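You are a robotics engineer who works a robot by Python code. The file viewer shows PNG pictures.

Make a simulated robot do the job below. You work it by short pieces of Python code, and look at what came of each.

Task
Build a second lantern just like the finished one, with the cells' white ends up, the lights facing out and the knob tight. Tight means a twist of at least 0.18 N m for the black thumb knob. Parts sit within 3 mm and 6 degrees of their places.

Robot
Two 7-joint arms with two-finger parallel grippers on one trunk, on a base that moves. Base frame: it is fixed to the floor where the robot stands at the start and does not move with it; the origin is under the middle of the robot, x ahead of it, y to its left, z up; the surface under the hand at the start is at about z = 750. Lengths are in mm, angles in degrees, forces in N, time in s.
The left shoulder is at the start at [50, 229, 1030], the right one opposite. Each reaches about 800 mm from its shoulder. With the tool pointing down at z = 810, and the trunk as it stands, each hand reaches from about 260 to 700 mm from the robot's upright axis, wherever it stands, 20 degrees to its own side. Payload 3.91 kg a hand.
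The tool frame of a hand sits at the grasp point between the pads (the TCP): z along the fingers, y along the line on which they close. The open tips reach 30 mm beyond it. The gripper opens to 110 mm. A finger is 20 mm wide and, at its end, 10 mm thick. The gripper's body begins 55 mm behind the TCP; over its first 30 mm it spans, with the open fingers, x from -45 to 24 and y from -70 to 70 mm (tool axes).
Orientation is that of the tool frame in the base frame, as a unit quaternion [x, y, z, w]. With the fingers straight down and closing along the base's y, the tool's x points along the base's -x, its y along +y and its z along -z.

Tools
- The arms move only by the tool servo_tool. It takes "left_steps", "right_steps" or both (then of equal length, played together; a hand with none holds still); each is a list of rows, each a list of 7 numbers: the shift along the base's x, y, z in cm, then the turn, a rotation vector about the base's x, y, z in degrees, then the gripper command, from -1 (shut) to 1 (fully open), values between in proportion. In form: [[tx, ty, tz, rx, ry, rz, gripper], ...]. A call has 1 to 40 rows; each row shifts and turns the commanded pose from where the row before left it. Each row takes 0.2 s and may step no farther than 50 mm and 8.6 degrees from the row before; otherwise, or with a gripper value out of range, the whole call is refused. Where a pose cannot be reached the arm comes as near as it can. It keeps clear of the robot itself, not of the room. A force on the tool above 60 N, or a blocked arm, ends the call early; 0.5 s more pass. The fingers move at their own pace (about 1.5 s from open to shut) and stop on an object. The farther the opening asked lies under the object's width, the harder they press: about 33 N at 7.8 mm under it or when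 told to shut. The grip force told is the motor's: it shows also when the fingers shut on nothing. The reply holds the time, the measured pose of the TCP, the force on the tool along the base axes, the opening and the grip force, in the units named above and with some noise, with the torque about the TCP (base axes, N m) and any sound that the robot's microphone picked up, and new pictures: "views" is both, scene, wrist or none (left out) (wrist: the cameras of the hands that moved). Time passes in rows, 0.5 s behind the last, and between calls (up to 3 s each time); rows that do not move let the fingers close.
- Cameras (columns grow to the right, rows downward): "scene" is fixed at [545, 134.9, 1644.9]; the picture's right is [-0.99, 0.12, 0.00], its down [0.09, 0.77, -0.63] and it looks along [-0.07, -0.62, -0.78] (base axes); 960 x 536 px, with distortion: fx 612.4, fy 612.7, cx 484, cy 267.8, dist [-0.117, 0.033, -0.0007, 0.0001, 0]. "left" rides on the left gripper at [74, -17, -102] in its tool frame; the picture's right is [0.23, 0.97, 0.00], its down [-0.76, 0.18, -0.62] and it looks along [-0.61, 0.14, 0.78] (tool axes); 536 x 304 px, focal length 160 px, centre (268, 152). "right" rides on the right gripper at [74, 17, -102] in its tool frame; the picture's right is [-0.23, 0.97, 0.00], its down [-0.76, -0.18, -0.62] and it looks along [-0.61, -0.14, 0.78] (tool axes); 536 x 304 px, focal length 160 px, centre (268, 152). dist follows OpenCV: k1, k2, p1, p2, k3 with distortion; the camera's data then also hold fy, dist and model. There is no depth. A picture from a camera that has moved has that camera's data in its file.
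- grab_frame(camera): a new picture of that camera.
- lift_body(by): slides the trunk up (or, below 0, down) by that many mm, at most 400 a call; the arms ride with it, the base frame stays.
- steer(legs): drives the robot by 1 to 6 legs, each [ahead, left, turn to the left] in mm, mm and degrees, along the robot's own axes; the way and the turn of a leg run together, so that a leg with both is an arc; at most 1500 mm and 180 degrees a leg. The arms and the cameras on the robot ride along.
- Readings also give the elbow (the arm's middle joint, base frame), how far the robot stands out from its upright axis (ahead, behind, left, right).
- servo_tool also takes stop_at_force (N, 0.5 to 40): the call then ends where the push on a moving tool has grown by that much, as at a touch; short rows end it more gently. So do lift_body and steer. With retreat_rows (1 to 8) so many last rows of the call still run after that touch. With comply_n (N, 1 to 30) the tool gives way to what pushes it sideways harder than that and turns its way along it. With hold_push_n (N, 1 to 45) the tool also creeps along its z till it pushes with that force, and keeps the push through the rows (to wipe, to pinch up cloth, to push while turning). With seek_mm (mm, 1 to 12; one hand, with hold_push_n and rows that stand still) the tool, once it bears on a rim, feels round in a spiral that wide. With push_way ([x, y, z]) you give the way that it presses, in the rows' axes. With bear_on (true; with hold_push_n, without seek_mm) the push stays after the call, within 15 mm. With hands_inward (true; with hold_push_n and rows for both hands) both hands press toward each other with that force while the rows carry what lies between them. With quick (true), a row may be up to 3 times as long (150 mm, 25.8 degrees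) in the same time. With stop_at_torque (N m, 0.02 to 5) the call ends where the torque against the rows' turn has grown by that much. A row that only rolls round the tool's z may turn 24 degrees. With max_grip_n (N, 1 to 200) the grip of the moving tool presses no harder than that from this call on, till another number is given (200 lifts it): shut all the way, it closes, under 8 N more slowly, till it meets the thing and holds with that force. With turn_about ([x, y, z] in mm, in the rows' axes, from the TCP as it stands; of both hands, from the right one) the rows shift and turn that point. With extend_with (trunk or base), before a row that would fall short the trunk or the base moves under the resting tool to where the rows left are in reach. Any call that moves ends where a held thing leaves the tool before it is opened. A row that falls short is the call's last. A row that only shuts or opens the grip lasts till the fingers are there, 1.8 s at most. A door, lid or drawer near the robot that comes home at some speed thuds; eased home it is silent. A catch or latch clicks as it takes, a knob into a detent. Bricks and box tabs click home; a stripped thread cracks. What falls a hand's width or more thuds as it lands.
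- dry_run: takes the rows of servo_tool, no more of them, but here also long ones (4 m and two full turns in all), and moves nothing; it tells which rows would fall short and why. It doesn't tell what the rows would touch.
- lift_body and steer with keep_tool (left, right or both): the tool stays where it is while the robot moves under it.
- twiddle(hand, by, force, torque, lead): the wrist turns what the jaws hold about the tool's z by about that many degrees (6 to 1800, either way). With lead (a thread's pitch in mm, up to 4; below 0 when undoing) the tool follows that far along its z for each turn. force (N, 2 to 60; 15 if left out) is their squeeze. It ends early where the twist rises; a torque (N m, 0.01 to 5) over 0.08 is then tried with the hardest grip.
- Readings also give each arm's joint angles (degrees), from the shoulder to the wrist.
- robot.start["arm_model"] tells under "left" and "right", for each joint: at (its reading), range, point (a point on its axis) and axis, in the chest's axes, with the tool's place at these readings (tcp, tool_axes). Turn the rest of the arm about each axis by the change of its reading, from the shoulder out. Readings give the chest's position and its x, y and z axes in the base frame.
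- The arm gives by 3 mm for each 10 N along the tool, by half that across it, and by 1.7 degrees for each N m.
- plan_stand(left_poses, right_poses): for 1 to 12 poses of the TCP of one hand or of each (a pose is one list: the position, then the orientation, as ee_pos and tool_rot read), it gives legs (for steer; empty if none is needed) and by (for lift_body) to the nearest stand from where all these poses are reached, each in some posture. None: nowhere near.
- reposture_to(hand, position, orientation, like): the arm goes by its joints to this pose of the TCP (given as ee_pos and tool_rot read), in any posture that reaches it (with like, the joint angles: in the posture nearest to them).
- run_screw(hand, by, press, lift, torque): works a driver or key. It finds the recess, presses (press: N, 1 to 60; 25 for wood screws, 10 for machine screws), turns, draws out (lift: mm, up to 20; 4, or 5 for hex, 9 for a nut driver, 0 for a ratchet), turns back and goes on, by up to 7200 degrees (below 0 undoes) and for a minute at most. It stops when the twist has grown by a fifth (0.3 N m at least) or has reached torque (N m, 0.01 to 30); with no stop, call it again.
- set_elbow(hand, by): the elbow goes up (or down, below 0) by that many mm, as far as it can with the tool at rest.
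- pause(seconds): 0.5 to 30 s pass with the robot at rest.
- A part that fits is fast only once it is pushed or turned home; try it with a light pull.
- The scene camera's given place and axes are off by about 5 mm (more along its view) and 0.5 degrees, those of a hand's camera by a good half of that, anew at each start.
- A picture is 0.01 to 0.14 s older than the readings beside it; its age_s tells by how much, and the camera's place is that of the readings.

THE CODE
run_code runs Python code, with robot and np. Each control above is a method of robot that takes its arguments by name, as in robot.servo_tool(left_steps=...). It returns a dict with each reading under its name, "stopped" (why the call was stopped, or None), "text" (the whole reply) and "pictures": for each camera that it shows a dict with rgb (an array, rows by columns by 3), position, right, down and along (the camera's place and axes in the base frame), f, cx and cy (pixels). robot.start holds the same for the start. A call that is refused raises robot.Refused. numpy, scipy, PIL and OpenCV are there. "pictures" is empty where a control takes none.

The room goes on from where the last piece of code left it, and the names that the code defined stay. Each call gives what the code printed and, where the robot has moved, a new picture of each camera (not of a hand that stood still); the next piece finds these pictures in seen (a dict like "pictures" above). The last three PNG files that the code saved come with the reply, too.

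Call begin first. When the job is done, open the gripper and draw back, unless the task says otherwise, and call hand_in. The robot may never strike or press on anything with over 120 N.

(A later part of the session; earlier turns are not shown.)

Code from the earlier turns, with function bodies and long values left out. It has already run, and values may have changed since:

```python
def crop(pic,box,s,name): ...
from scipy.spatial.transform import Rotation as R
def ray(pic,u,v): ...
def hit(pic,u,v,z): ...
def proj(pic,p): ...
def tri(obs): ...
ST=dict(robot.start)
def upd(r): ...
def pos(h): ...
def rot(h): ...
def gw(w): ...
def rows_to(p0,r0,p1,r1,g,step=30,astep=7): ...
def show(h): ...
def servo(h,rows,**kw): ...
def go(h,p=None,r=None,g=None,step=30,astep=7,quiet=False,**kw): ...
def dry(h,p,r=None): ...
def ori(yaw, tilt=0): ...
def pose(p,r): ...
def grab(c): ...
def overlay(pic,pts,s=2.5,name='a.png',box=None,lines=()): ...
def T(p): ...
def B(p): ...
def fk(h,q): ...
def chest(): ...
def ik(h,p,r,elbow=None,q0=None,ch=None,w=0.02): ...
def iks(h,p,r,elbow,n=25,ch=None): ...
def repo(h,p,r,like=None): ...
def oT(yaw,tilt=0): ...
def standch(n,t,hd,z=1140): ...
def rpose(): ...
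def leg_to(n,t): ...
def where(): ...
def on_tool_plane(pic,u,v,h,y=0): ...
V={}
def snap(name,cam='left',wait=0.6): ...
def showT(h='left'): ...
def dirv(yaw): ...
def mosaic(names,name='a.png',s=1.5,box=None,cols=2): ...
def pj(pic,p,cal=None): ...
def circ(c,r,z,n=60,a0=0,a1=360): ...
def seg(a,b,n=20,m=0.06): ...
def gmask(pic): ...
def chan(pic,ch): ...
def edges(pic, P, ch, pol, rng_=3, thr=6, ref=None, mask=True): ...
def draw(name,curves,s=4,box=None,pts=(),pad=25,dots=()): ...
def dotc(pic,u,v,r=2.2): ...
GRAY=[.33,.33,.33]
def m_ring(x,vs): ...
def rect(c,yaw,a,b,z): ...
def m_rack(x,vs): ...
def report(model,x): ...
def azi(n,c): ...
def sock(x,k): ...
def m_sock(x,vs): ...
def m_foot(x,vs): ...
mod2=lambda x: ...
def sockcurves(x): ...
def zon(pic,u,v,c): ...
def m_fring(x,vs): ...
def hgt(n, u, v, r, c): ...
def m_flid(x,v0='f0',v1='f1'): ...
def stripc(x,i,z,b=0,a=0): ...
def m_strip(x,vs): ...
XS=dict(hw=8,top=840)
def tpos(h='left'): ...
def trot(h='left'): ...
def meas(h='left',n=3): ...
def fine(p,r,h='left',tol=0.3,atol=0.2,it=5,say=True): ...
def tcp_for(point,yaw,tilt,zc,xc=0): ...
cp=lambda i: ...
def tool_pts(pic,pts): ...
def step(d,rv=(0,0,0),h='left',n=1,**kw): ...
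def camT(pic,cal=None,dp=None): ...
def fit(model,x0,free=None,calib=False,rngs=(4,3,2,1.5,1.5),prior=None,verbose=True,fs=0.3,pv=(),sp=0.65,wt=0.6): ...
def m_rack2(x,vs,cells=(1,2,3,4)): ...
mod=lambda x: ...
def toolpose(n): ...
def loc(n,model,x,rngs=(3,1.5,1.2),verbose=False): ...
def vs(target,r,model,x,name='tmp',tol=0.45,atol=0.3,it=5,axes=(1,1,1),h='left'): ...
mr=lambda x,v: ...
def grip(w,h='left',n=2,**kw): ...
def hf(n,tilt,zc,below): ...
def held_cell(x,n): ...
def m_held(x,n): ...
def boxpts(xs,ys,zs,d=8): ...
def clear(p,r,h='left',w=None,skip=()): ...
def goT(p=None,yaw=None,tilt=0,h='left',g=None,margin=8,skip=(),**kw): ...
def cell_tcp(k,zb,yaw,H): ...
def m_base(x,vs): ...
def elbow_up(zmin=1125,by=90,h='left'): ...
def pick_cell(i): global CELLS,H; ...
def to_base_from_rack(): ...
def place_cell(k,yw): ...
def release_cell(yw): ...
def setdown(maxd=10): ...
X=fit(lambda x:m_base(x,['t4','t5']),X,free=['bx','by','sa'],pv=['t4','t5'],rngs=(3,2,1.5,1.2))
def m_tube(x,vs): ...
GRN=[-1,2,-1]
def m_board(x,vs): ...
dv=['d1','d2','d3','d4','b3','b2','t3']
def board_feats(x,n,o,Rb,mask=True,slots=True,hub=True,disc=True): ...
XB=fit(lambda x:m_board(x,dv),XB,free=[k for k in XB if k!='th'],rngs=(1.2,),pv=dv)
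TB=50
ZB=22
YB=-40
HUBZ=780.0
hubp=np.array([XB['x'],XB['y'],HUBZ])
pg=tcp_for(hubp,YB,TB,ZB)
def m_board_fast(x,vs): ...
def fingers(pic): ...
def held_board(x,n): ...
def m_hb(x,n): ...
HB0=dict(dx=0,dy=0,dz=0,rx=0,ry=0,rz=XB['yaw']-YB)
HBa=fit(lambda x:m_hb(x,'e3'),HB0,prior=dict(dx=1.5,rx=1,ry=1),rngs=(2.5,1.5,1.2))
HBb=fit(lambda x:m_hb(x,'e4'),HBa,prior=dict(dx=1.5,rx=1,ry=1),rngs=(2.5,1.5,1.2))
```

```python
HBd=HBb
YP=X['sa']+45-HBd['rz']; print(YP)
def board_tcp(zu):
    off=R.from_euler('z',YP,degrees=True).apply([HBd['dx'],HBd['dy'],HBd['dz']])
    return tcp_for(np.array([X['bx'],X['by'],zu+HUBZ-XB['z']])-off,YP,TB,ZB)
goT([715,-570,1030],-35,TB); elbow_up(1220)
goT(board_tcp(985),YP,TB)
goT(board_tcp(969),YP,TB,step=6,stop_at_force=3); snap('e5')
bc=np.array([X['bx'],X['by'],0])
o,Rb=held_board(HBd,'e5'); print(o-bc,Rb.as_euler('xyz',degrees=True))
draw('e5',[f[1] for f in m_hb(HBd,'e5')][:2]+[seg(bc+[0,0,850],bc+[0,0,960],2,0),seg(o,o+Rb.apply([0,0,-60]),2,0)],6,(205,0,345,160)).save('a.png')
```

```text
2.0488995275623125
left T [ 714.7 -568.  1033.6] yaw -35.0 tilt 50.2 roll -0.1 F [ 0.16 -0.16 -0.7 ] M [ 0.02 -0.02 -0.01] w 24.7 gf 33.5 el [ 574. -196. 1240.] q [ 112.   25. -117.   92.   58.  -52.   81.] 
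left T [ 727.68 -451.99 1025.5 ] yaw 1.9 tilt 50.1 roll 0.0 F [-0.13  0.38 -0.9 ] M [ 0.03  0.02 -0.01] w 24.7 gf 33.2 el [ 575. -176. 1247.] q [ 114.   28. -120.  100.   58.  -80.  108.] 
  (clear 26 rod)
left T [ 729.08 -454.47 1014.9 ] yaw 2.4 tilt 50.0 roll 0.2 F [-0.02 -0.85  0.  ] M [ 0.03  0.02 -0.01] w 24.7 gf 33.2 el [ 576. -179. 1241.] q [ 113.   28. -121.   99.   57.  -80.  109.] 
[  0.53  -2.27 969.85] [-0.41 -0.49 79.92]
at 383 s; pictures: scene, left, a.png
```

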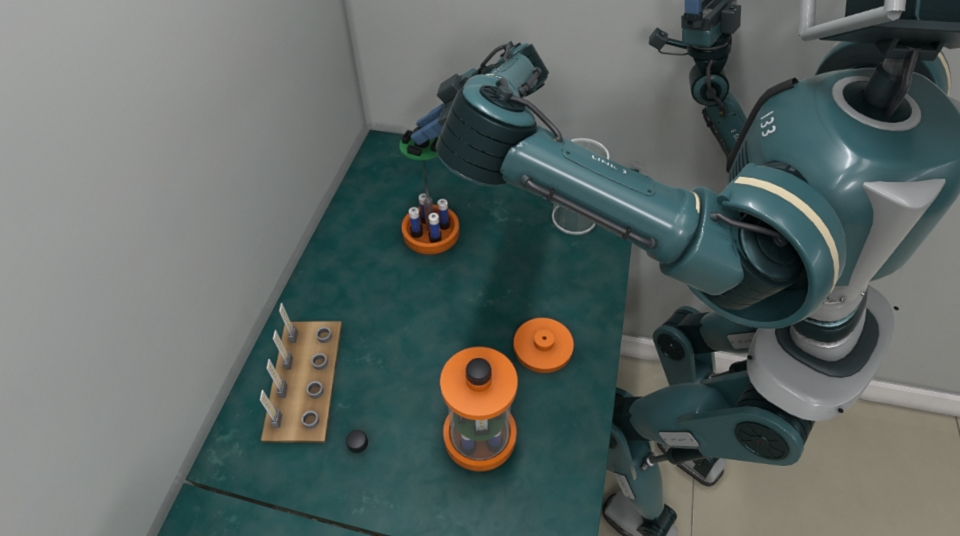

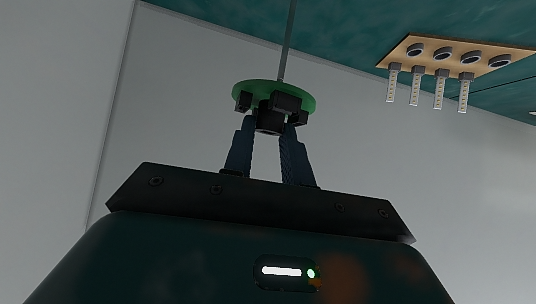

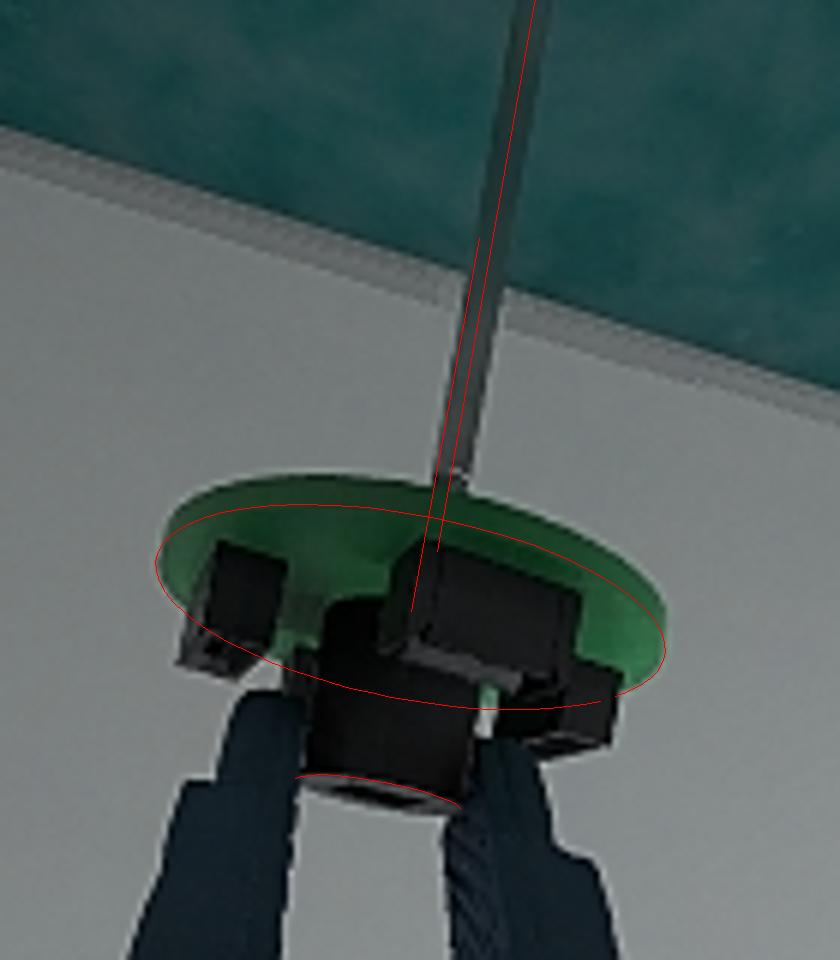

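```python
step([-0.3,2.4,0])
step([0,0,-25],n=10,stop_at_force=3); showT(); assert not ST['stopped']
goT(board_tcp(870),YP,TB,step=8,stop_at_force=3); assert not ST['stopped']
def m_base2(x,vs): return m_ring(x,vs)+m_foot(x,vs)
rB=ori(YP,TB)*R.from_rotvec(ori(0,TB).inv().apply(np.radians([-HBd['rx'],-HBd['ry'],0])))
goT(board_tcp(853),YP,TB,step=5,stop_at_force=3); assert not ST['stopped']
vs(board_tcp(853),ori(YP,TB),m_base2,X,'e6',tol=0.6,atol=0.5,axes=(1,1,0),it=4)
o,Rb=held_board(HBd,'e6'); print(o-bc,Rb.as_euler('xyz',degrees=True)); showT()
draw('e6',[f[1] for f in m_hb(HBd,'e6')][:2]+[f[1] for f in m_base2(X,['e6'])]+sockcurves(X),6,(205,0,345,170)).save('a.png')
```

```text
left T [ 729.11 -452.13  988.8 ] yaw 2.4 tilt 50.1 roll 0.0 F [-0.65  0.94 -0.1 ] M [-0.04 -0.    0.  ] w 24.7 gf 33.4 el [ 580. -181. 1232.] q [ 111.   27. -123.   99.   55.  -78.  112.] 
  (clear 9 rod)
left T [ 727.65 -454.02  911.9 ] yaw 1.8 tilt 50.0 roll 0.2 F [ 0.12  0.25 -1.3 ] M [-0.02  0.02  0.  ] w 24.7 gf 33.3 el [ 582. -197. 1186.] q [ 102.   25. -126.   96.   47.  -76.  118.] 
  (clear 9 rod)
left T [ 726.97 -450.86  898.1 ] yaw 1.7 tilt 50.0 roll 0.1 F [ 0.07 -0.5  -0.3 ] M [-0.01 -0.   -0.06] w 24.7 gf 33.1 el [ 585. -196. 1172.] q [  99.   26. -124.   96.   44.  -76.  118.] 
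  vs [ 1.81 -0.29 -0.  ] [-0.14  0.12  0.23] dp [ 0.41 -0.12 -0.74]
  vs [-0.8  0.2 -0. ] [-0.16  0.02  0.27] dp [ 0.41 -0.93  0.45]
  vs [-0.37  0.19 -0.  ] [-0.13 -0.01  0.23] dp [ 0.18 -0.63  0.72]
[  0.37  -0.16 854.11] [-0.43 -0.46 79.41]
left T [ 728.02 -451.45  896.8 ] yaw 1.7 tilt 50.0 roll 0.1 F [-0.29  0.53  0.  ] M [-0.    0.01  0.05] w 24.7 gf 33.2 el [ 587. -195. 1168.] q [  99.   26. -124.   96.   44.  -76.  118.]
at 394 s; pictures: scene, left, a.png
```

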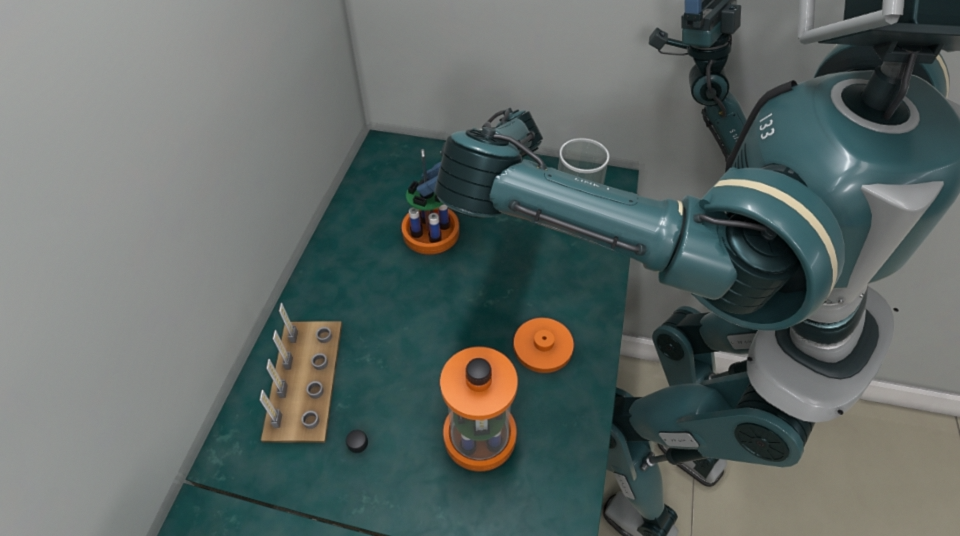

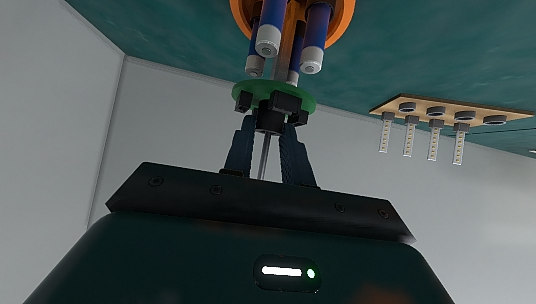

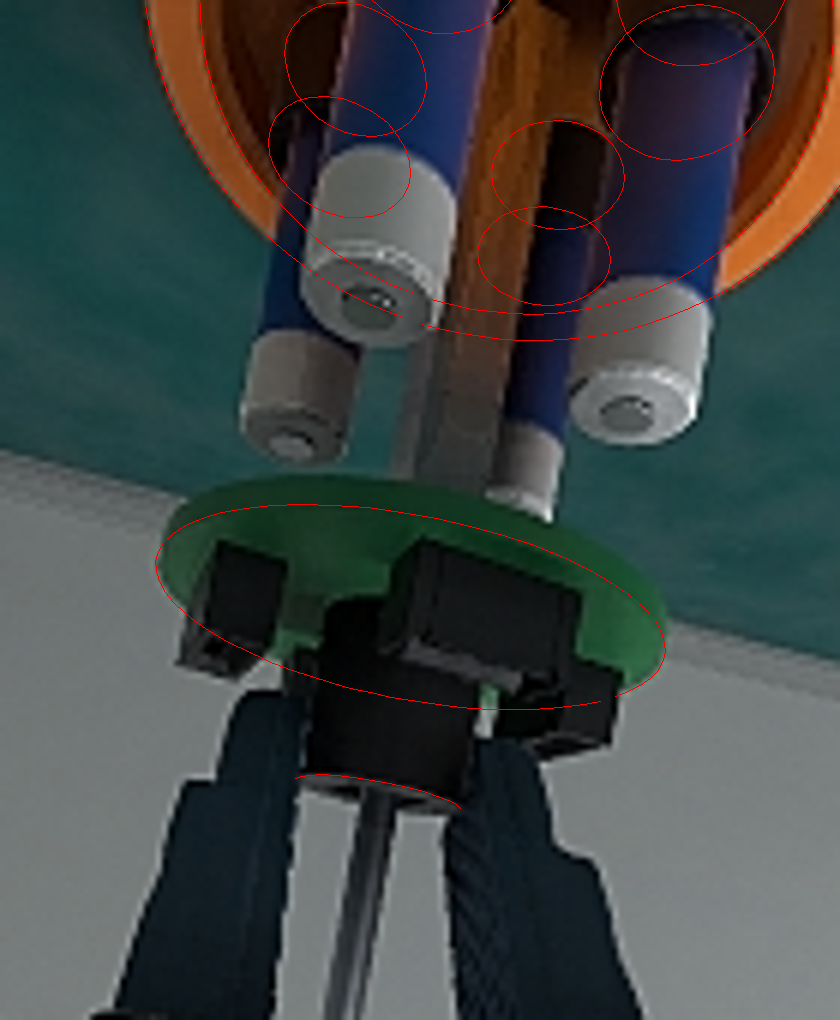

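```python
step([0,0,-31],n=20,stop_at_force=5); showT(); snap('e7')
loc('e7',lambda x:m_base2(x,['e7']),X)
HBe=fit(lambda x:m_hb(x,'e7'),HBd,prior=dict(dx=1.5,rx=1,ry=1),rngs=(2.5,1.5,1.2))
o,Rb=held_board(HBe,'e7'); print(o-bc,Rb.as_euler('xyz',degrees=True))
draw('e7',[f[1] for f in m_hb(HBe,'e7')][:2]+[f[1] for f in m_base2(X,['e7'])],6,(205,0,345,170)).save('a.png')
```

```text
left T [ 729.25 -451.02  870.7 ] yaw 1.8 tilt 50.2 roll 0.1 F [ 0.13 -0.06  1.  ] M [-0.04 -0.04  0.  ] w 24.7 gf 33.0 el [ 588. -201. 1152.] q [  95.   25. -124.   94.   41.  -75.  120.] stopped in row 20 (left hand): the force on the tool changed by as much as was asked; the commanded pose now lies on the row's line, as far along as the tool got
n 110 mad 0.25 dx=0.62(0.45) dy=0.10(0.14) dz=-0.69(0.16) rx=0.18(0.31) ry=-0.24(0.37) rz=77.72(0.44)
[  0.22   0.33 827.74] [-0.19 -0.32 79.63]
at 399 s; pictures: scene, left, a.png
```

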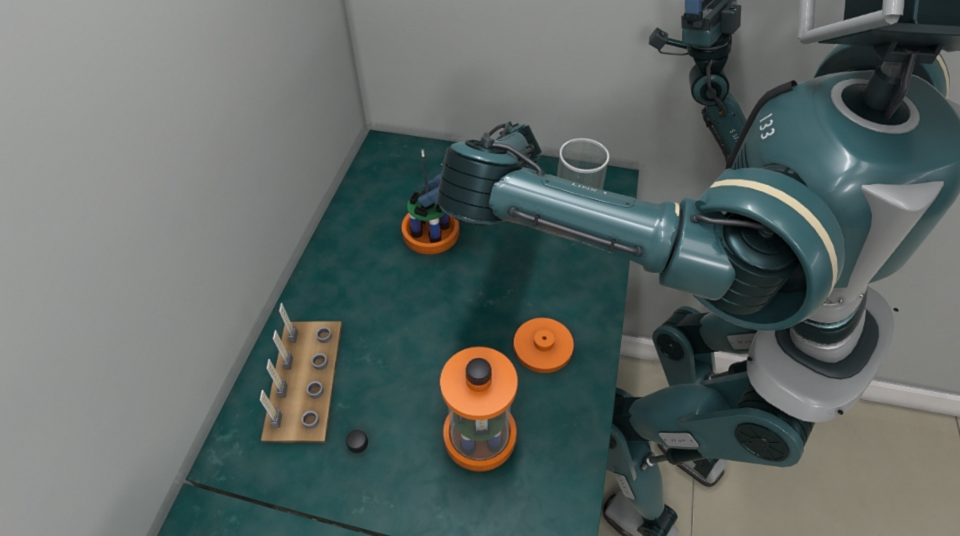

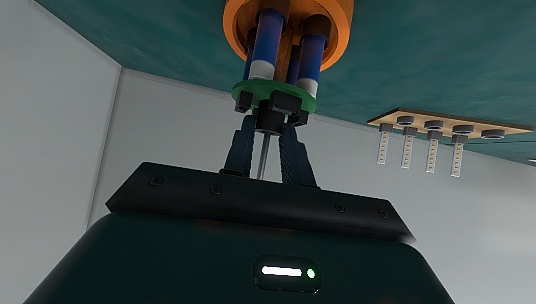

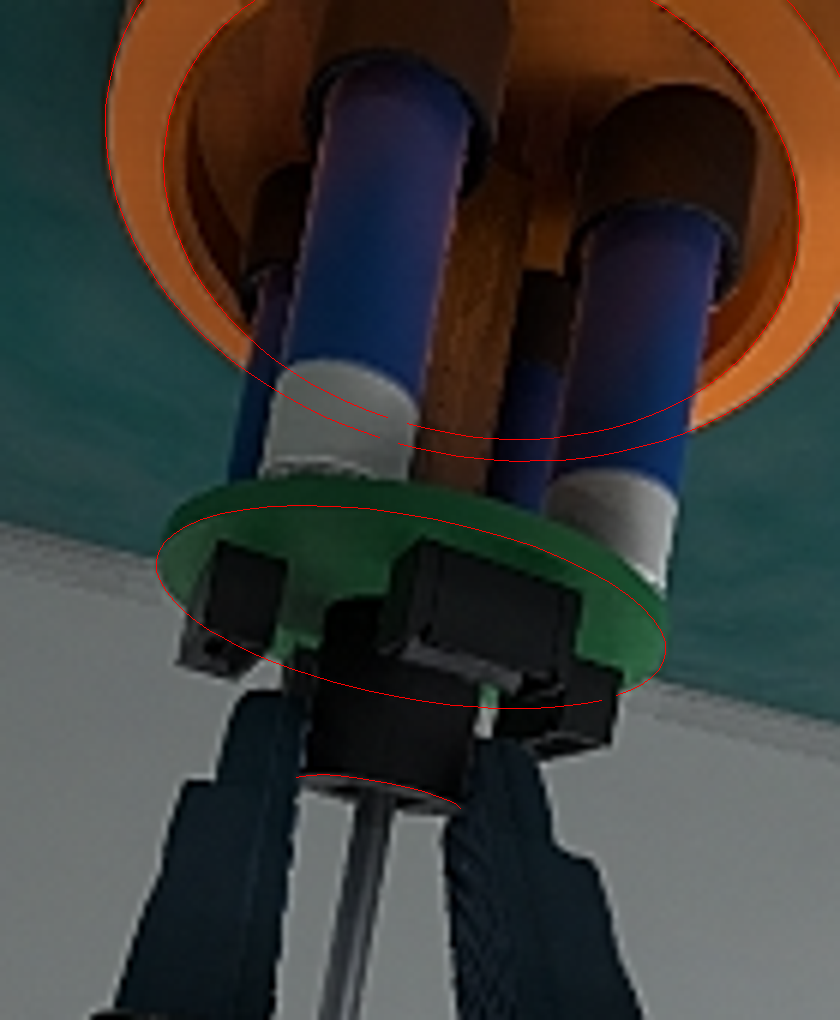

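```python
step([0,0,-4],n=4,stop_at_force=10); showT()
grip(40,n=3)
step(-12*dirv(YP)+[0,0,12],n=3); goT(tpos()-20*dirv(YP)+[0,0,50],YP,TB)
goT([680,-440,930],-15,25); snap('k0')
goT([670,-400,860],-40,25); snap('k1')
goT([720,-360,900],-75,10); snap('k2')
kv=['k0','k1','k2']
XK=dict(XB,x=X['bx'],y=X['by'],z=827,yaw=X['sa']+45)
def m_top(x,vs): return m_board(x,vs)+m_base2(X,vs)
XK=fit(lambda x:m_top(x,kv),XK,free=['x','y','z','yaw'],pv=kv,rngs=(2,1.2))
mosaic([draw(n,[f[1] for f in m_top(XK,[n])],6,pad=8) for n in kv],'a.png',cols=3)
XF=dict(XB,x=558,y=-64.3,z=827)
def m_fb(x): 
    c=(x['x'],x['y']); return [([n],circ(c,38,x['z']+(0 if n=='f2' else 0),24,azi(n,c)-70,azi(n,c)+70),circ(c,38,x['z']+2,24,azi(n,c)-70,azi(n,c)+70),GRN,1,6) for n in ('f1','f2')]
XF=fit(m_fb,XF,free=['z'],rngs=(2,1.2))
```

```text
left T [ 728.44 -451.41  872.4 ] yaw 1.8 tilt 50.2 roll -0.2 F [-1.11  2.26  9.6 ] M [-0.05 -0.07  0.04] w 24.7 gf 32.8 el [ 590. -201. 1149.] q [  95.   25. -124.   94.   41.  -75.  120.] 
left T [ 728.27 -450.94  872.4 ] yaw 2.0 tilt 50.2 roll -0.3 F [-0.11 -1.2  -0.6 ] M [-0.01 -0.01 -0.03] w 40.3 gf 0.1 el [ 588. -200. 1155.] q [  95.   26. -124.   94.   41.  -76.  120.] 
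  (clear 17 rod)
left T [ 698.18 -451.84  929.  ] yaw 2.0 tilt 49.8 roll -0.1 F [-0.27 -0.73 -0.2 ] M [0. 0. 0.] w 40.3 gf 0.1 el [ 589. -191. 1182.] q [ 101.   27. -120.  103.   46.  -83.  119.] 
  (clear 25 rod)
left T [ 679.5  -442.38  929.5 ] yaw -15.3 tilt 25.2 roll -0.0 F [ 0.12  0.25 -0.3 ] M [ 0.03  0.01 -0.02] w 40.3 gf 0.0 el [ 585. -135. 1193.] q [ 105.   37. -115.  102.   72.  -67.   85.] 
left T [ 671.14 -397.94  860.9 ] yaw -39.9 tilt 24.8 roll 0.3 F [ 0.78  0.8  -1.  ] M [ 0.01 -0.02 -0.01] w 40.3 gf 0.1 el [ 576.  -76. 1160.] q [  99.   48. -121.  108.   64.  -51.   61.] 
  (clear 28 rod)
left T [ 718.75 -361.14  900.2 ] yaw -75.1 tilt 9.9 roll 0.1 F [-0.01  0.63 -0.3 ] M [-0.03 -0.04 -0.02] w 40.3 gf 0.0 el [ 579.  -74. 1175.] q [ 103.   49. -118.   89.  101.  -62.   -9.] 
n 674 mad 0.19 x=745.95(0.27) y=-452.33(0.16) z=827.18(0.26) yaw=79.87(0.27)
dp {'k0': [-0.7, 1.0, -0.6], 'k1': [0.3, -0.9, -0.3], 'k2': [-0.1, -0.7, 1.1]}
n 45 mad 0.59 z=826.55(0.23)
at 410 s; pictures: scene, left, a.png
```

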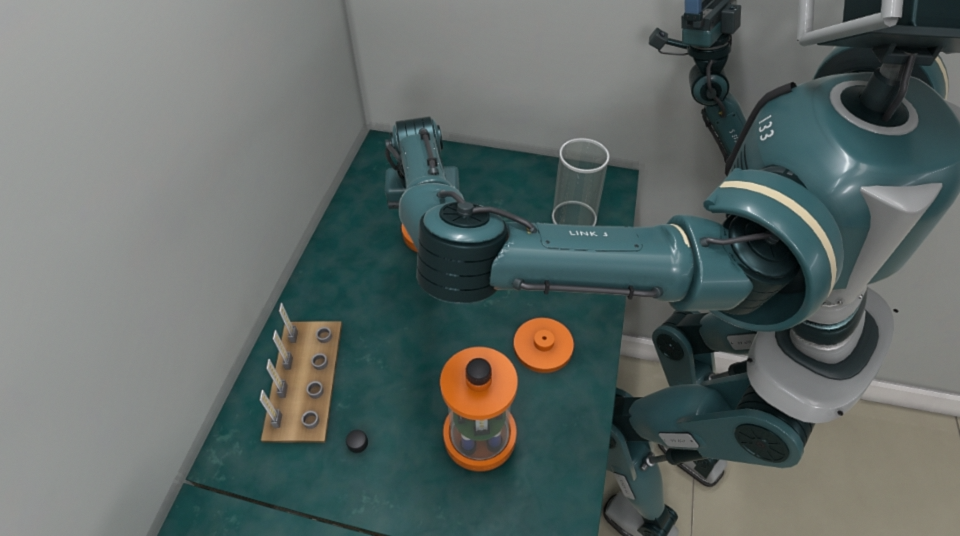

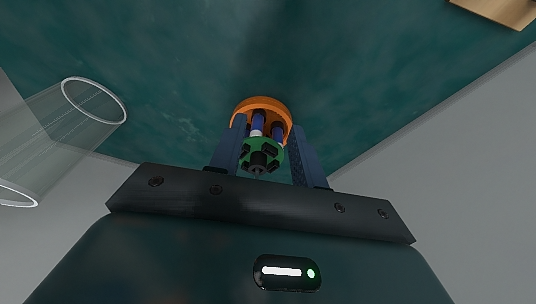

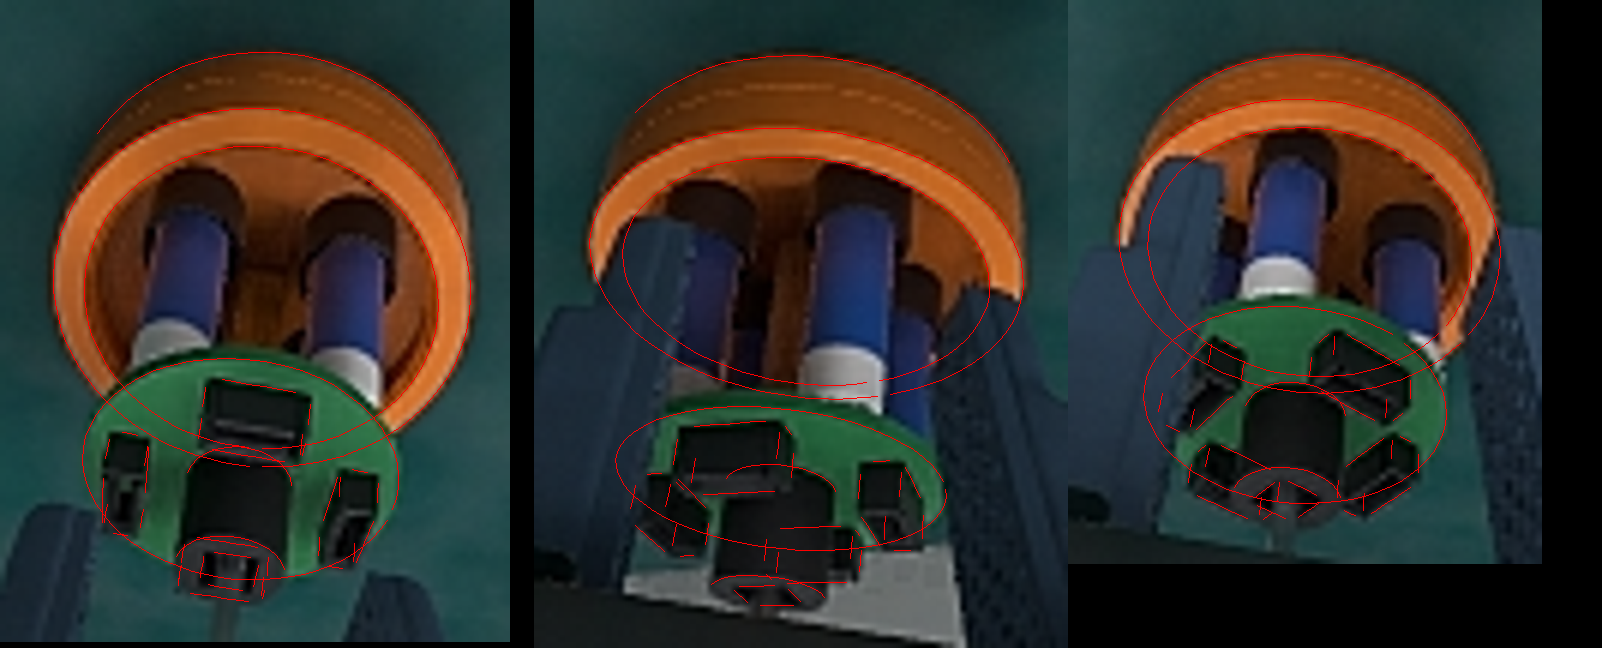

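```python
goT([760,-300,930],-40,20,g=gw(100))
goT([840,-190,900],45,22); snap('s0')
goT([840,-130,880],14,22); snap('s1')
goT([825,-60,870],14,25); snap('s2')
goT([850,-10,900],-35,20); snap('s3')
sv=['s0','s1','s2','s3']
CELLS=[]
for n in sv: loc(n,lambda x:m_rack2(x,[n],[]),X,verbose=True)
XS.update(top=846,hw=8)
for i in range(1,5): XS['a%d'%i]=28
def m_strip(x,vs,ids=(1,2,3,4)):
    out=[]
    for i in ids:
        for s in (-1,1):
            out.append((vs,seg(stripc(x,i,776,s*x['hw']),stripc(x,i,x['top'],s*x['hw']),16),seg(stripc(x,i,776),stripc(x,i,x['top']),16),GRAY,1,12))
        out.append((vs,seg(stripc(x,i,x['top'],-x['hw'],1),stripc(x,i,x['top'],x['hw'],1),6,.2),seg(stripc(x,i,x['top']-3,-x['hw']),stripc(x,i,x['top']-3,x['hw']),6,.2),GRAY,1,12))
    return out
RC=np.array([X['rx'],X['ry'],0]); ru=dirv(X['ryaw']); rw=dirv(X['ryaw']+90)
XS=fit(lambda x:m_strip(x,sv+['r1','r3','c4a','c4d']),XS,rngs=(3,2,1.2))
mosaic([draw(n,[f[1] for f in m_strip(XS,[])],5,pad=14) for n in sv],'a.png',cols=2)
```

```text
left T [ 761.49 -301.03  931.7 ] yaw -40.2 tilt 20.2 roll -0.0 F [-0.17 -1.01  0.4 ] M [-0.02  0.03  0.01] w 99.8 gf 0.1 el [ 550.  -15. 1184.] q [ 110.   60. -121.   95.   90.  -56.   24.] 
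left T [ 840.21 -187.86  899.1 ] yaw 45.3 tilt 22.0 roll -0.2 F [ 0.6  -0.21 -0.1 ] M [0.   0.   0.04] w 99.8 gf 0.0 el [ 570.  -50. 1162.] q [ 101.   53. -120.   72.   80.  -73.   97.] 
left T [ 838.84 -131.01  881.4 ] yaw 13.8 tilt 22.1 roll 0.0 F [-1.22  1.06  0.4 ] M [-0.02 -0.03  0.02] w 99.8 gf 0.1 el [ 540.   15. 1157.] q [ 104.   67. -125.   80.   79.  -58.   62.] 
left T [827.01 -59.72 867.3 ] yaw 13.9 tilt 24.7 roll -0.1 F [-1.02  0.49 -0.4 ] M [ 0.01 -0.02 -0.03] w 99.8 gf 0.1 el [ 503.   57. 1144.] q [ 100.   78. -121.   82.   73.  -54.   58.] 
left T [849.64 -10.57 900.4 ] yaw -34.9 tilt 20.3 roll 0.2 F [-0.38  0.18  1.  ] M [ 0.06 -0.04  0.01] w 99.8 gf 0.1 el [ 504.   58. 1141.] q [  96.   78. -111.   59.  109.  -59.  -29.] 
n 101 mad 0.11 
dp {'s0': [-1.0, -1.1, -0.5]}
n 104 mad 0.13 
dp {'s1': [-1.3, -1.6, -0.2]}
n 95 mad 0.11 
dp {'s2': [-1.1, -0.6, -0.1]}
n 98 mad 0.27 
dp {'s3': [-1.4, -1.9, -0.1]}
n 963 mad 0.31 hw=8.34(0.05) top=847.72(0.14) a1=27.88(0.22) b1=-77.92(0.11) la1=-1.18(0.81) lb1=0.48(0.50) a2=27.93(0.19) b2=-25.86(0.12) la2=-0.94(0.69) lb2=0.64(0.54) a3=28.08(0.20) b3=26.07(0.11) la3=-1.53(0.69) lb3=-0.10(0.52) a4=27.85(0.21) b4=78.05(0.12) la4=-0.63(0.77) lb4=0.16(0.58)
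at 421 s; pictures: scene, left, a.png
```

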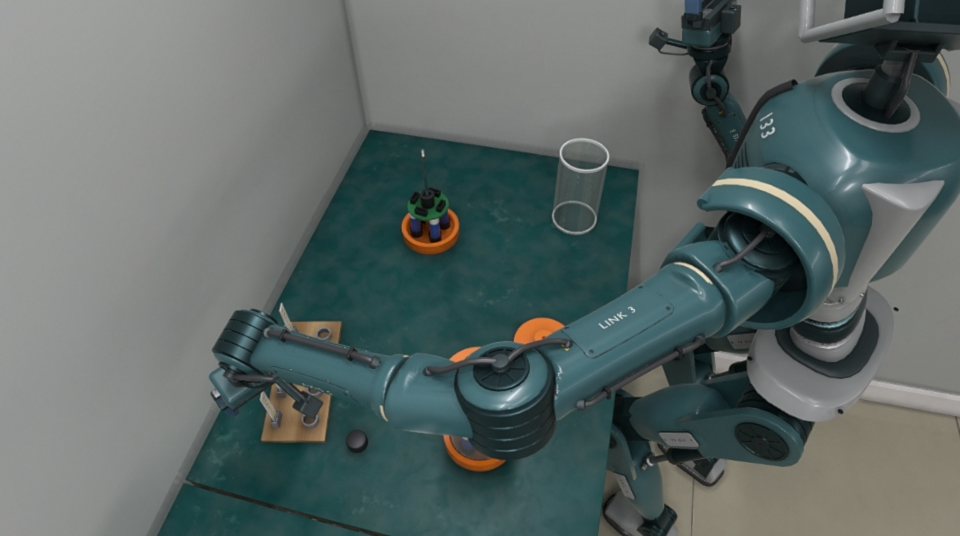

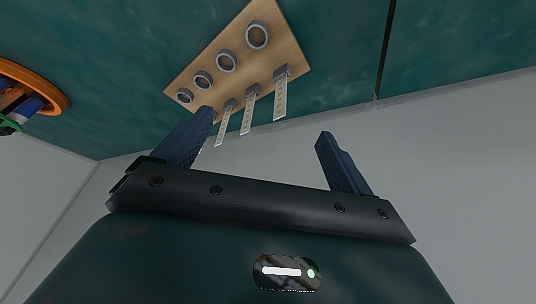

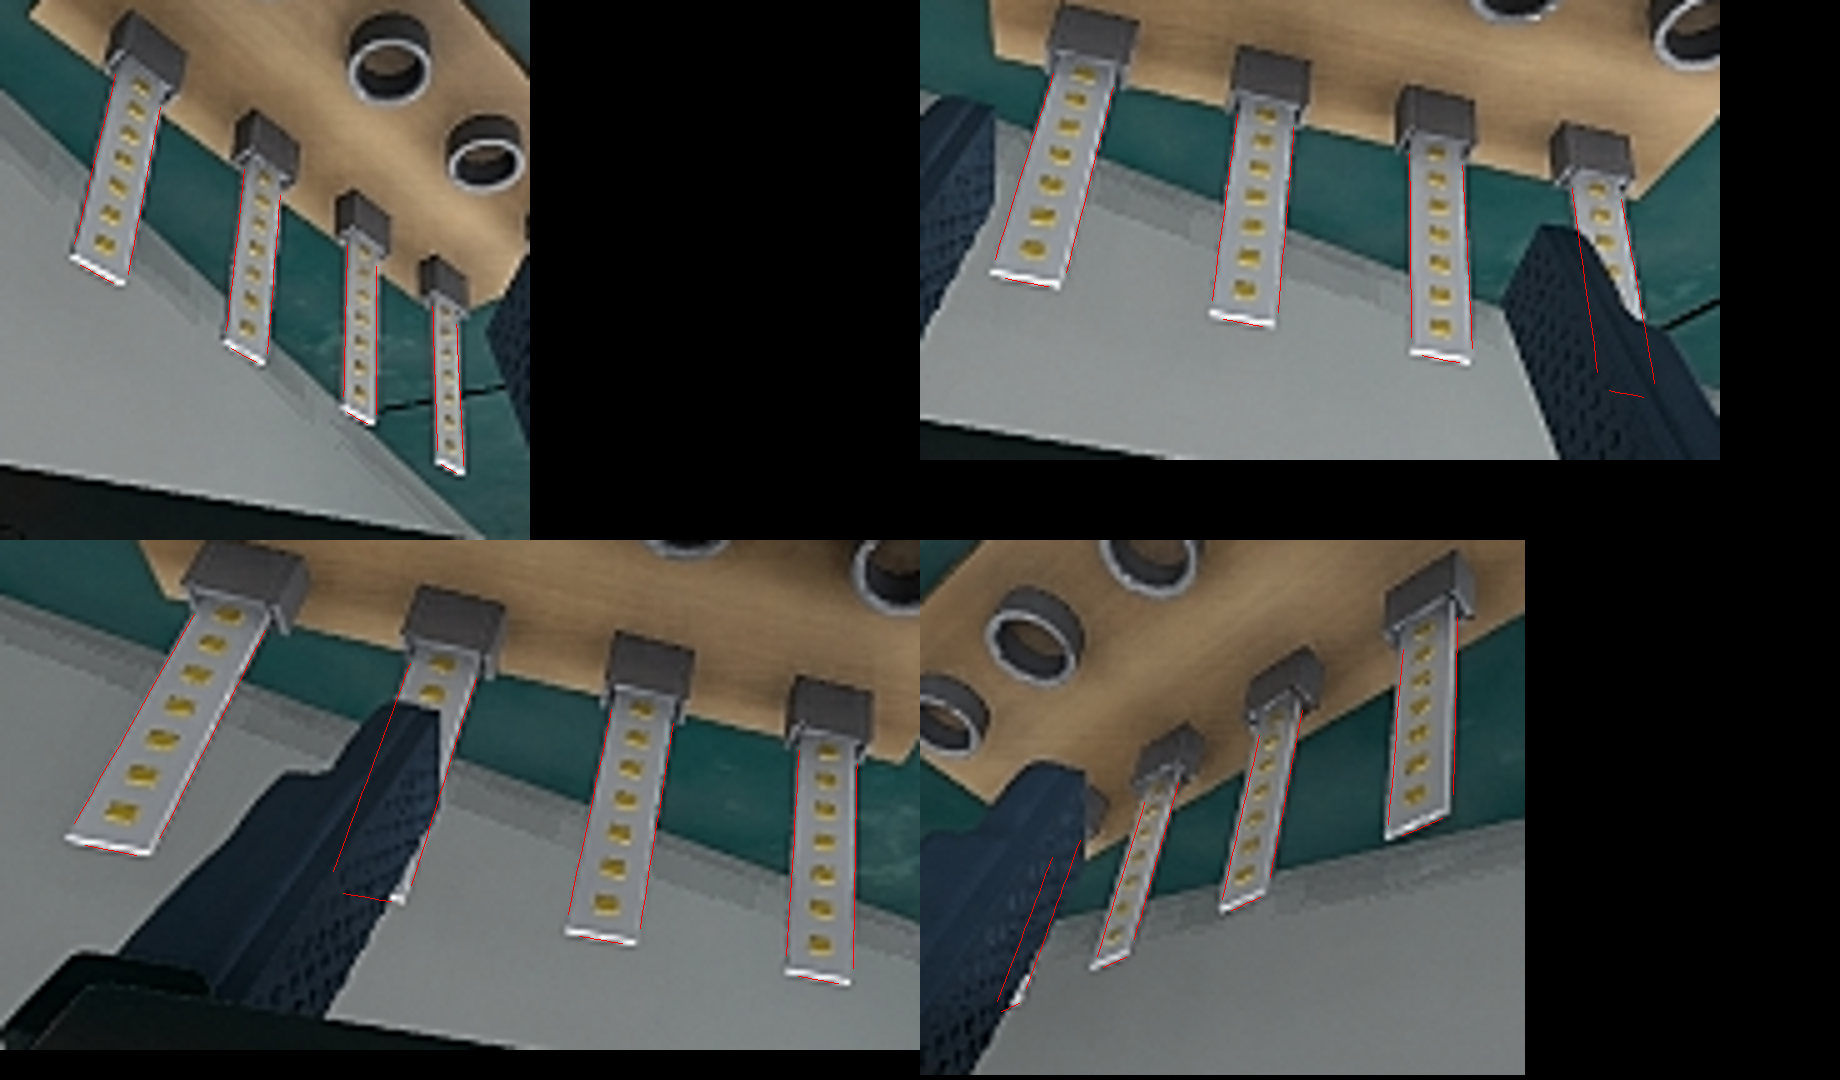

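```python
TS=22; ZS=17; SB=831-X['rz']; YR=X['ryaw']
XS.update(top=847.4)
for i in range(1,5): XS.update({'a%d'%i:28,'b%d'%i:-78+52*(i-1),'la%d'%i:0,'lb%d'%i:0})
STRIPS=[1,2,3,4]
def m_rs(x,vs): return m_rack2(x,vs,[])+m_strip(XS,vs,STRIPS)
def held_strip(x,n):
    o,Rh=hf(n,TS,ZS,0); Rs=Rh*R.from_rotvec(np.radians([x['rx'],x['ry'],0]))*R.from_euler('z',x['rz'],degrees=True)
    return o+Rh.apply([x['dx'],x['dy'],x['dz']])-Rs.apply([0,0,SB]),Rs
def m_hs(x,n):
    o,Rs=held_strip(x,n); W=lambda P:o+Rs.apply(P); out=[]
    for s in (-1,1): out.append(([n],W(seg([0,s*8.2,0],[0,s*8.2,56],24,.04)),W(seg([0,0,0],[0,0,56],24)),GRAY,1,12,False))
    out.append(([n],W(seg([-1,-8,0],[-1,8,0],12,.12)),W(seg([-1,-8,3],[-1,8,3],12,.12)),GRAY,1,12,False))
    out.append(([n],W(seg([1,-8,90.3],[1,8,90.3],8,.25)),W(seg([1,-8,87],[1,8,87],8,.25)),GRAY,1,12,False))
    return out
HS0=dict(dx=0,dy=0,dz=0,rx=0,ry=0,rz=0)
def pick_strip(i):
    global HS,HSg
    pg=tcp_for(stripc(XS,i,831),YR,TS,ZS)
    goT(pg+[-5,0,70],YR,TS,g=gw(32)); elbow_up()
    goT(pg+[0,0,42],YR,TS)
    vs(pg+[0,0,42],ori(YR,TS),m_rs,X,tol=1.2,atol=0.5,it=2)
    step([0,0,-42],n=6,stop_at_force=4); showT(); assert not ST['stopped']
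    vs(pg,ori(YR,TS),m_rs,X,'g0',tol=0.8,atol=0.4,it=3)
    grip(0,n=3); STRIPS.remove(i)
    snap('g'); loc('g',lambda x:m_rs(x,['g']),X)
    o,Rh=hf('g',TS,ZS,0); d=Rh.inv().apply(stripc(XS,i,831)-o); e=(Rh.inv()*R.from_euler('z',YR,degrees=True)).as_rotvec(degrees=True); print('in hand',d,e)
    HSg=dict(dx=d[0],dy=0,dz=d[2],rx=e[0],ry=e[1],rz=e[2])
    step([0,0,22],n=8,stop_at_force=8); showT(); assert not ST['stopped']
    step([0,0,85],n=5); step(-70*ru+[0,0,20],n=4); showT(); snap('h')
    HS=fit(lambda x:m_hs(x,'h'),HSg,prior=dict(dx=0.5,dz=0.5,ry=0.7,rz=2),rngs=(3,2,1.2))
    mosaic([draw(n,[f[1] for f in m_hs(HS,n)],8,(235,55,315,180)) for n in ('g0','g','h')],'s%d.png'%i,cols=3)
goT([850,-10,930],YR,TS)
pick_strip(4)
```

```text
left T [850.33 -10.12 930.9 ] yaw 14.1 tilt 21.5 roll 0.1 F [-0.87 -0.84 -0.2 ] M [-0.01 -0.01  0.  ] w 99.8 gf 0.0 el [ 496.   60. 1150.] q [ 104.   79. -113.   71.   82.  -65.   39.] 
left T [858.23 -13.92 915.9 ] yaw 13.6 tilt 22.1 roll -0.1 F [ 0.26 -0.76  0.  ] M [0.03 0.01 0.  ] w 32.3 gf 0.0 el [ 506.   53. 1148.] q [ 102.   76. -115.   69.   84.  -61.   39.] 
left T [862.69 -13.95 889.7 ] yaw 14.1 tilt 21.9 roll -0.2 F [ 0.17 -0.47  0.3 ] M [0.01 0.   0.02] w 32.3 gf 0.1 el [ 514.   44. 1142.] q [  97.   74. -115.   66.   85.  -57.   39.] 
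  vs [ 2.62  1.04 -2.09] [ 0.09 -0.01 -0.14] dp [ 0.18 -1.46 -0.01]
  vs [-0.73  1.27 -0.37] [ 0.04  0.09 -0.17] dp [-1.05 -1.71 -0.23]
  vs [-0.53  0.46  0.49] [-0.12  0.16 -0.13] dp [-0.74 -2.48 -0.14]
left T [867.09 -13.79 844.5 ] yaw 14.0 tilt 21.9 roll -0.1 F [ 0.5   0.39 -0.5 ] M [-0.04 -0.01  0.02] w 32.3 gf 0.2 el [ 524.   33. 1130.] q [  90.   71. -115.   61.   88.  -50.   39.] 
  vs [-1.36  0.51  0.51] [ 0.03  0.05 -0.21] dp [-0.79 -1.27 -0.36]
  vs [-0.82  0.64  0.39] [-0.03  0.03 -0.08] dp [-0.96 -1.31  0.05]
  vs [ 0.39  0.71 -0.47] [ 0.07  0.07 -0.13] dp [-0.02 -1.12 -1.07]
  vs [ 0.43 -0.16  0.42] [-0.05  0.03 -0.1 ] dp [-1.26 -1.1  -0.49]
left T [866.98 -12.87 845.3 ] yaw 14.1 tilt 21.9 roll -0.2 F [ 0.8  -0.78 -0.3 ] M [ 0.01 -0.02 -0.02] w 15.0 gf 33.2 el [ 523.   35. 1130.] q [  90.   72. -115.   62.   88.  -50.   39.] 
in hand [-0.64 -0.16  0.51] [ 0.05  0.06 -0.09]
left T [864.96 -11.36 867.9 ] yaw 14.1 tilt 21.9 roll -0.2 F [-0.57  0.12 -0.3 ] M [ 0.   -0.01 -0.01] w 15.0 gf 33.0 el [ 518.   41. 1137.] q [  95.   73. -117.   64.   87.  -53.   39.] 
left T [796.01 -29.89 973.2 ] yaw 14.1 tilt 21.9 roll -0.2 F [-1.04 -0.05 -0.2 ] M [0.02 0.04 0.02] w 15.0 gf 33.4 el [ 463.   92. 1143.] q [ 111.   88. -109.   90.   75.  -76.   48.] 
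n 55 mad 0.21 dx=-0.70(0.42) dy=0.23(0.44) dz=0.51(0.36) rx=-0.12(0.50) ry=0.57(0.33) rz=-0.68(1.77)
at 440 s; pictures: scene, left, s4.png
```

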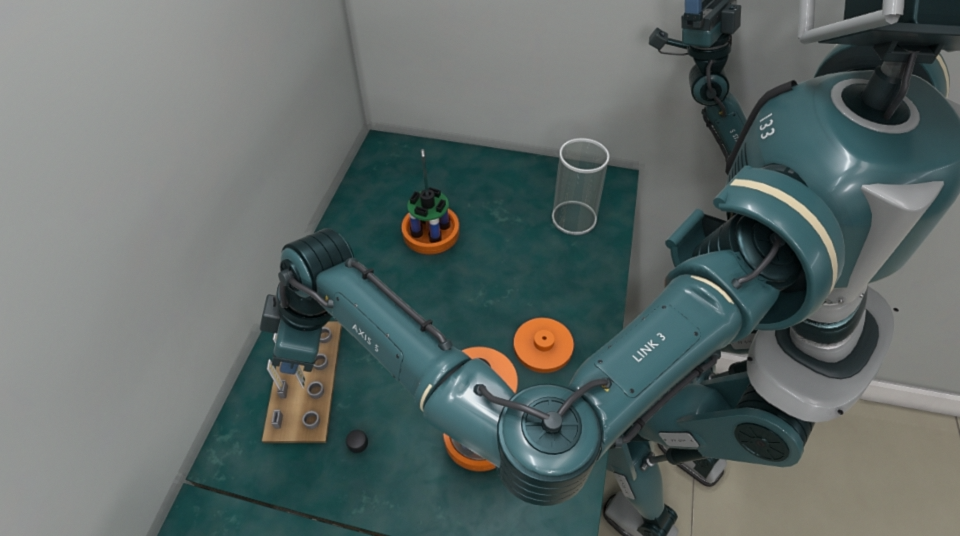

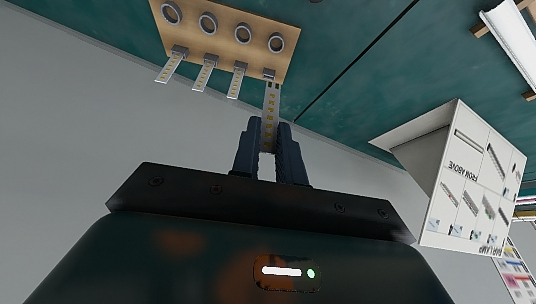

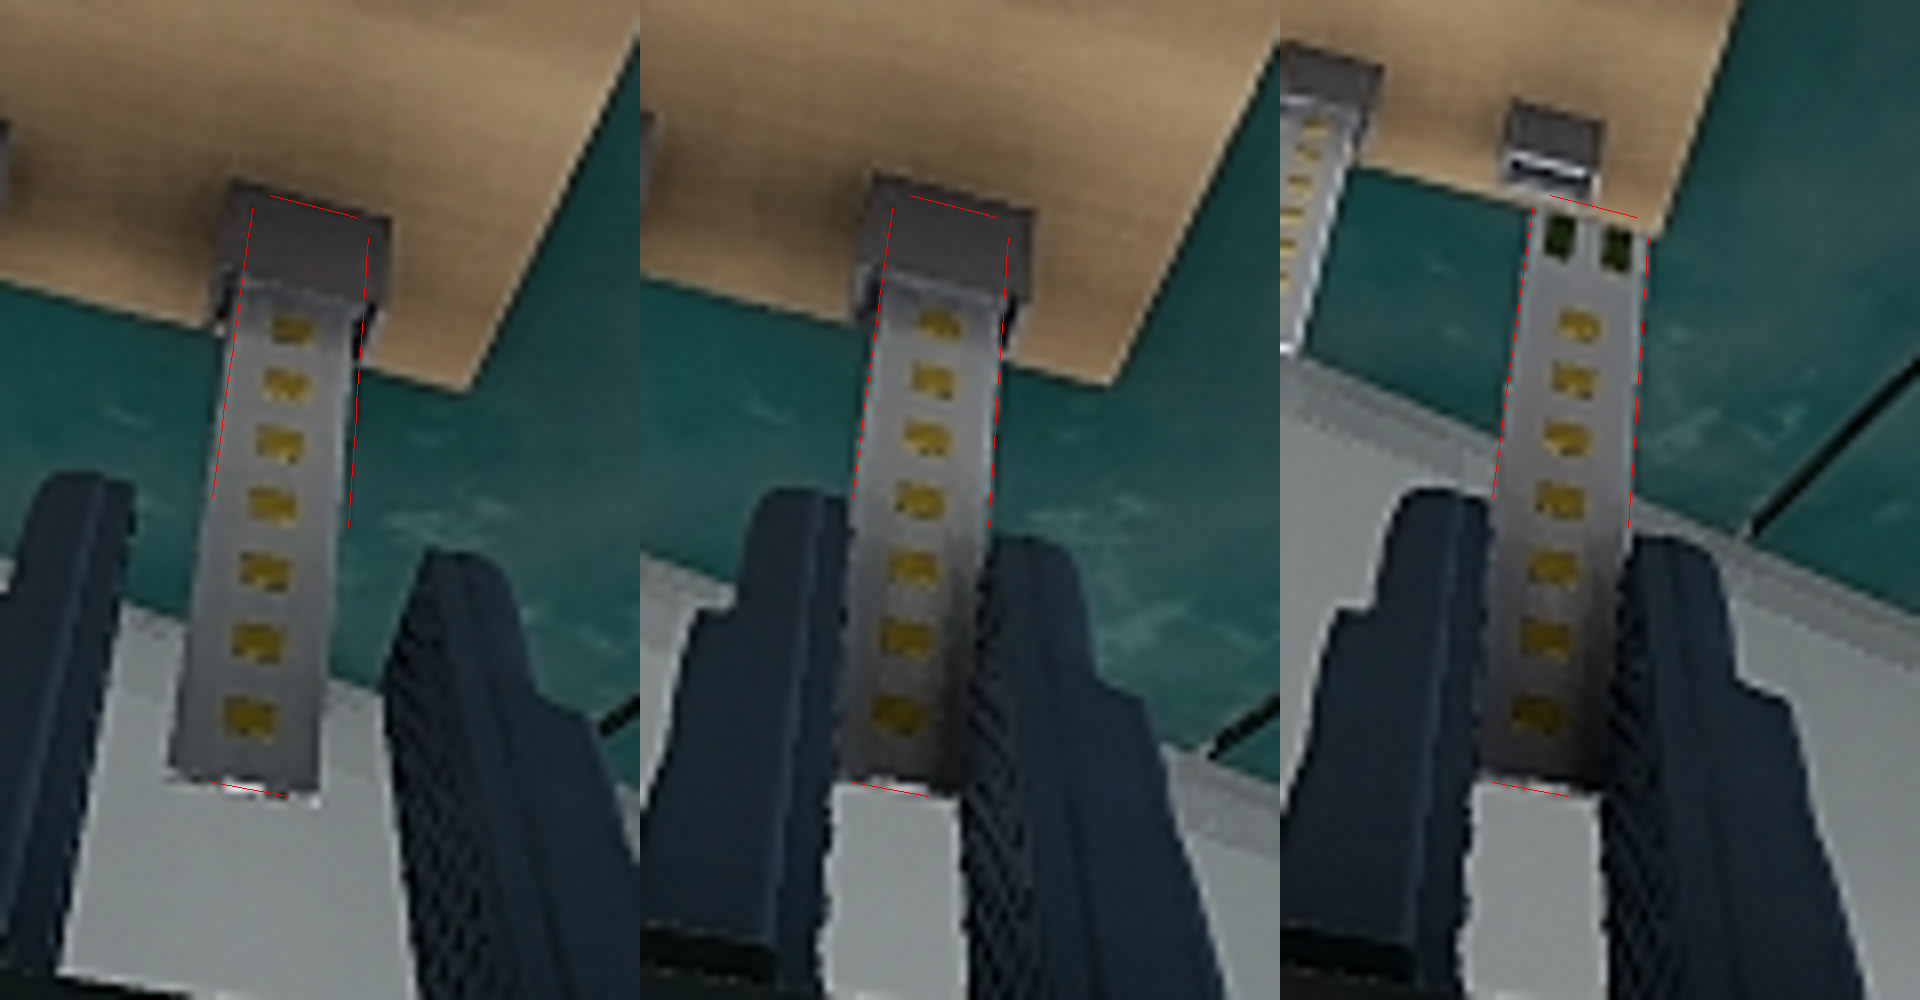

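```python
def slotc(yw): return np.array([XK['x'],XK['y'],0])-27.0*dirv(yw)
def strip_target(yw,zb):
    # tool pose that puts the held strip upright over the slot
    Rs_h=R.from_rotvec(np.radians([HS['rx'],HS['ry'],0]))*R.from_euler('z',HS['rz']*0.5,degrees=True)
    Rh=R.from_euler('z',yw,degrees=True)*Rs_h.inv(); r=Rh*ori(0,TS)
    cross=slotc(yw)+[0,0,zb+SB]-Rh.apply([HS['dx'],HS['dy'],HS['dz']])
    return cross-r.apply([0,0,ZS]),r
def slotcurves(x):
    out=[]
    for j in range(4):
        c=np.array([x['x'],x['y'],0])+x['sr']*dirv(x['yaw']+90*j); k=rect(c,x['yaw']+90*j,x['st'],x['sl'],x['z']+x['sz']); out.append(np.array(k+k[:1]))
    return out
def align_strip(yw):
    global HS
    p,r=strip_target(yw,870); goT(p-40*dirv(yw),yw,TS); elbow_up(); snap('h')
    HS=fit(lambda x:m_hs(x,'h'),HSg,prior=dict(dx=0.5,dz=0.5,ry=0.7,rz=2),rngs=(2,1.2))
    p,r=strip_target(yw,856); goT(p,yw,TS,step=12)
    p,r=strip_target(yw,845.5); goT(p,yw,TS,step=4,stop_at_force=2.5); assert not ST['stopped']
    vs(p,r,m_top,XK,'i',tol=0.45,atol=0.5,axes=(1,1,0),it=7)
    o,Rs=held_strip(HS,'i'); d=o-slotc(yw); print('foot radial %.2f lateral %.2f z %.1f'%(d@dirv(yw),d@dirv(yw+90),o[2]))
    return o[2]
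yw=XK['yaw']-90
goT([760,-250,975],-5,TS); elbow_up()
zf=align_strip(yw)
mosaic([draw('h',[f[1] for f in m_hs(HS,'h')],9,(230,40,320,140)),draw('i',[f[1] for f in m_hs(HS,'i')]+slotcurves(XK),9,(230,40,320,140)),draw('i',[],9,(230,40,320,140))],'a.png',cols=3)
```

```text
left T [ 762.29 -249.15  974.7 ] yaw -5.0 tilt 22.2 roll -0.3 F [ 0.64 -0.62  0.4 ] M [-0.01  0.01  0.02] w 15.0 gf 33.1 el [ 536.   12. 1181.] q [ 112.   66. -115.  101.   78.  -72.   62.] 
left T [ 670.27 -440.84  958.6 ] yaw -10.0 tilt 21.7 roll 0.3 F [ 0.42 -0.91 -0.4 ] M [ 0.   -0.01  0.  ] w 15.0 gf 33.3 el [ 585. -134. 1198.] q [ 105.   37. -110.  101.   78.  -75.   86.] 
n 62 mad 0.21 dx=-0.41(0.44) dy=0.21(0.32) dz=0.77(0.44) rx=0.06(0.39) ry=-0.23(0.39) rz=-0.11(1.65)
  (clear 11 rod)
left T [ 715.13 -445.79  947.  ] yaw -10.2 tilt 22.0 roll 0.1 F [ 0.66  0.23 -1.1 ] M [-0.02 -0.01 -0.02] w 15.0 gf 32.8 el [ 589. -149. 1186.] q [ 103.   35. -111.   91.   78.  -71.   79.] 
  (clear 11 rod)
left T [ 713.47 -446.8   934.3 ] yaw -10.1 tilt 22.0 roll 0.1 F [ 0.12  0.25 -1.  ] M [ 0.01 -0.04  0.01] w 15.0 gf 33.2 el [ 588. -147. 1181.] q [ 102.   35. -112.   91.   77.  -70.   80.] 
  vs [0.22 1.68 0.  ] [-0.1   0.45 -0.01] dp [-0.34 -0.55 -0.22]
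  vs [-0.12  0.59  0.  ] [ 0.05 -0.11 -0.03] dp [-0.76 -0.98  0.19]
  vs [-0.13  0.59  0.  ] [ 0.05 -0.11 -0.03] dp [-0.76 -0.99  0.12]
  vs [ 0.43 -0.77  0.  ] [ 0.03 -0.07  0.02] dp [-0.3  -0.48 -0.39]
  vs [0.2  0.85 0.  ] [-0.01 -0.02 -0.01] dp [-0.59 -0.85  0.62]
  vs [-0.18 -1.43  0.  ] [ 0.01  0.   -0.02] dp [-0.42 -1.41 -0.49]
  vs [-0.86  0.11  0.  ] [-0.02 -0.11  0.05] dp [-1.17  0.11  0.45]
  vs [0.31 0.48 0.  ] [-0.06 -0.05 -0.03] dp [-1.1  -1.49 -0.86]
foot radial -0.32 lateral -0.46 z 844.3
at 456 s; pictures: scene, left
```

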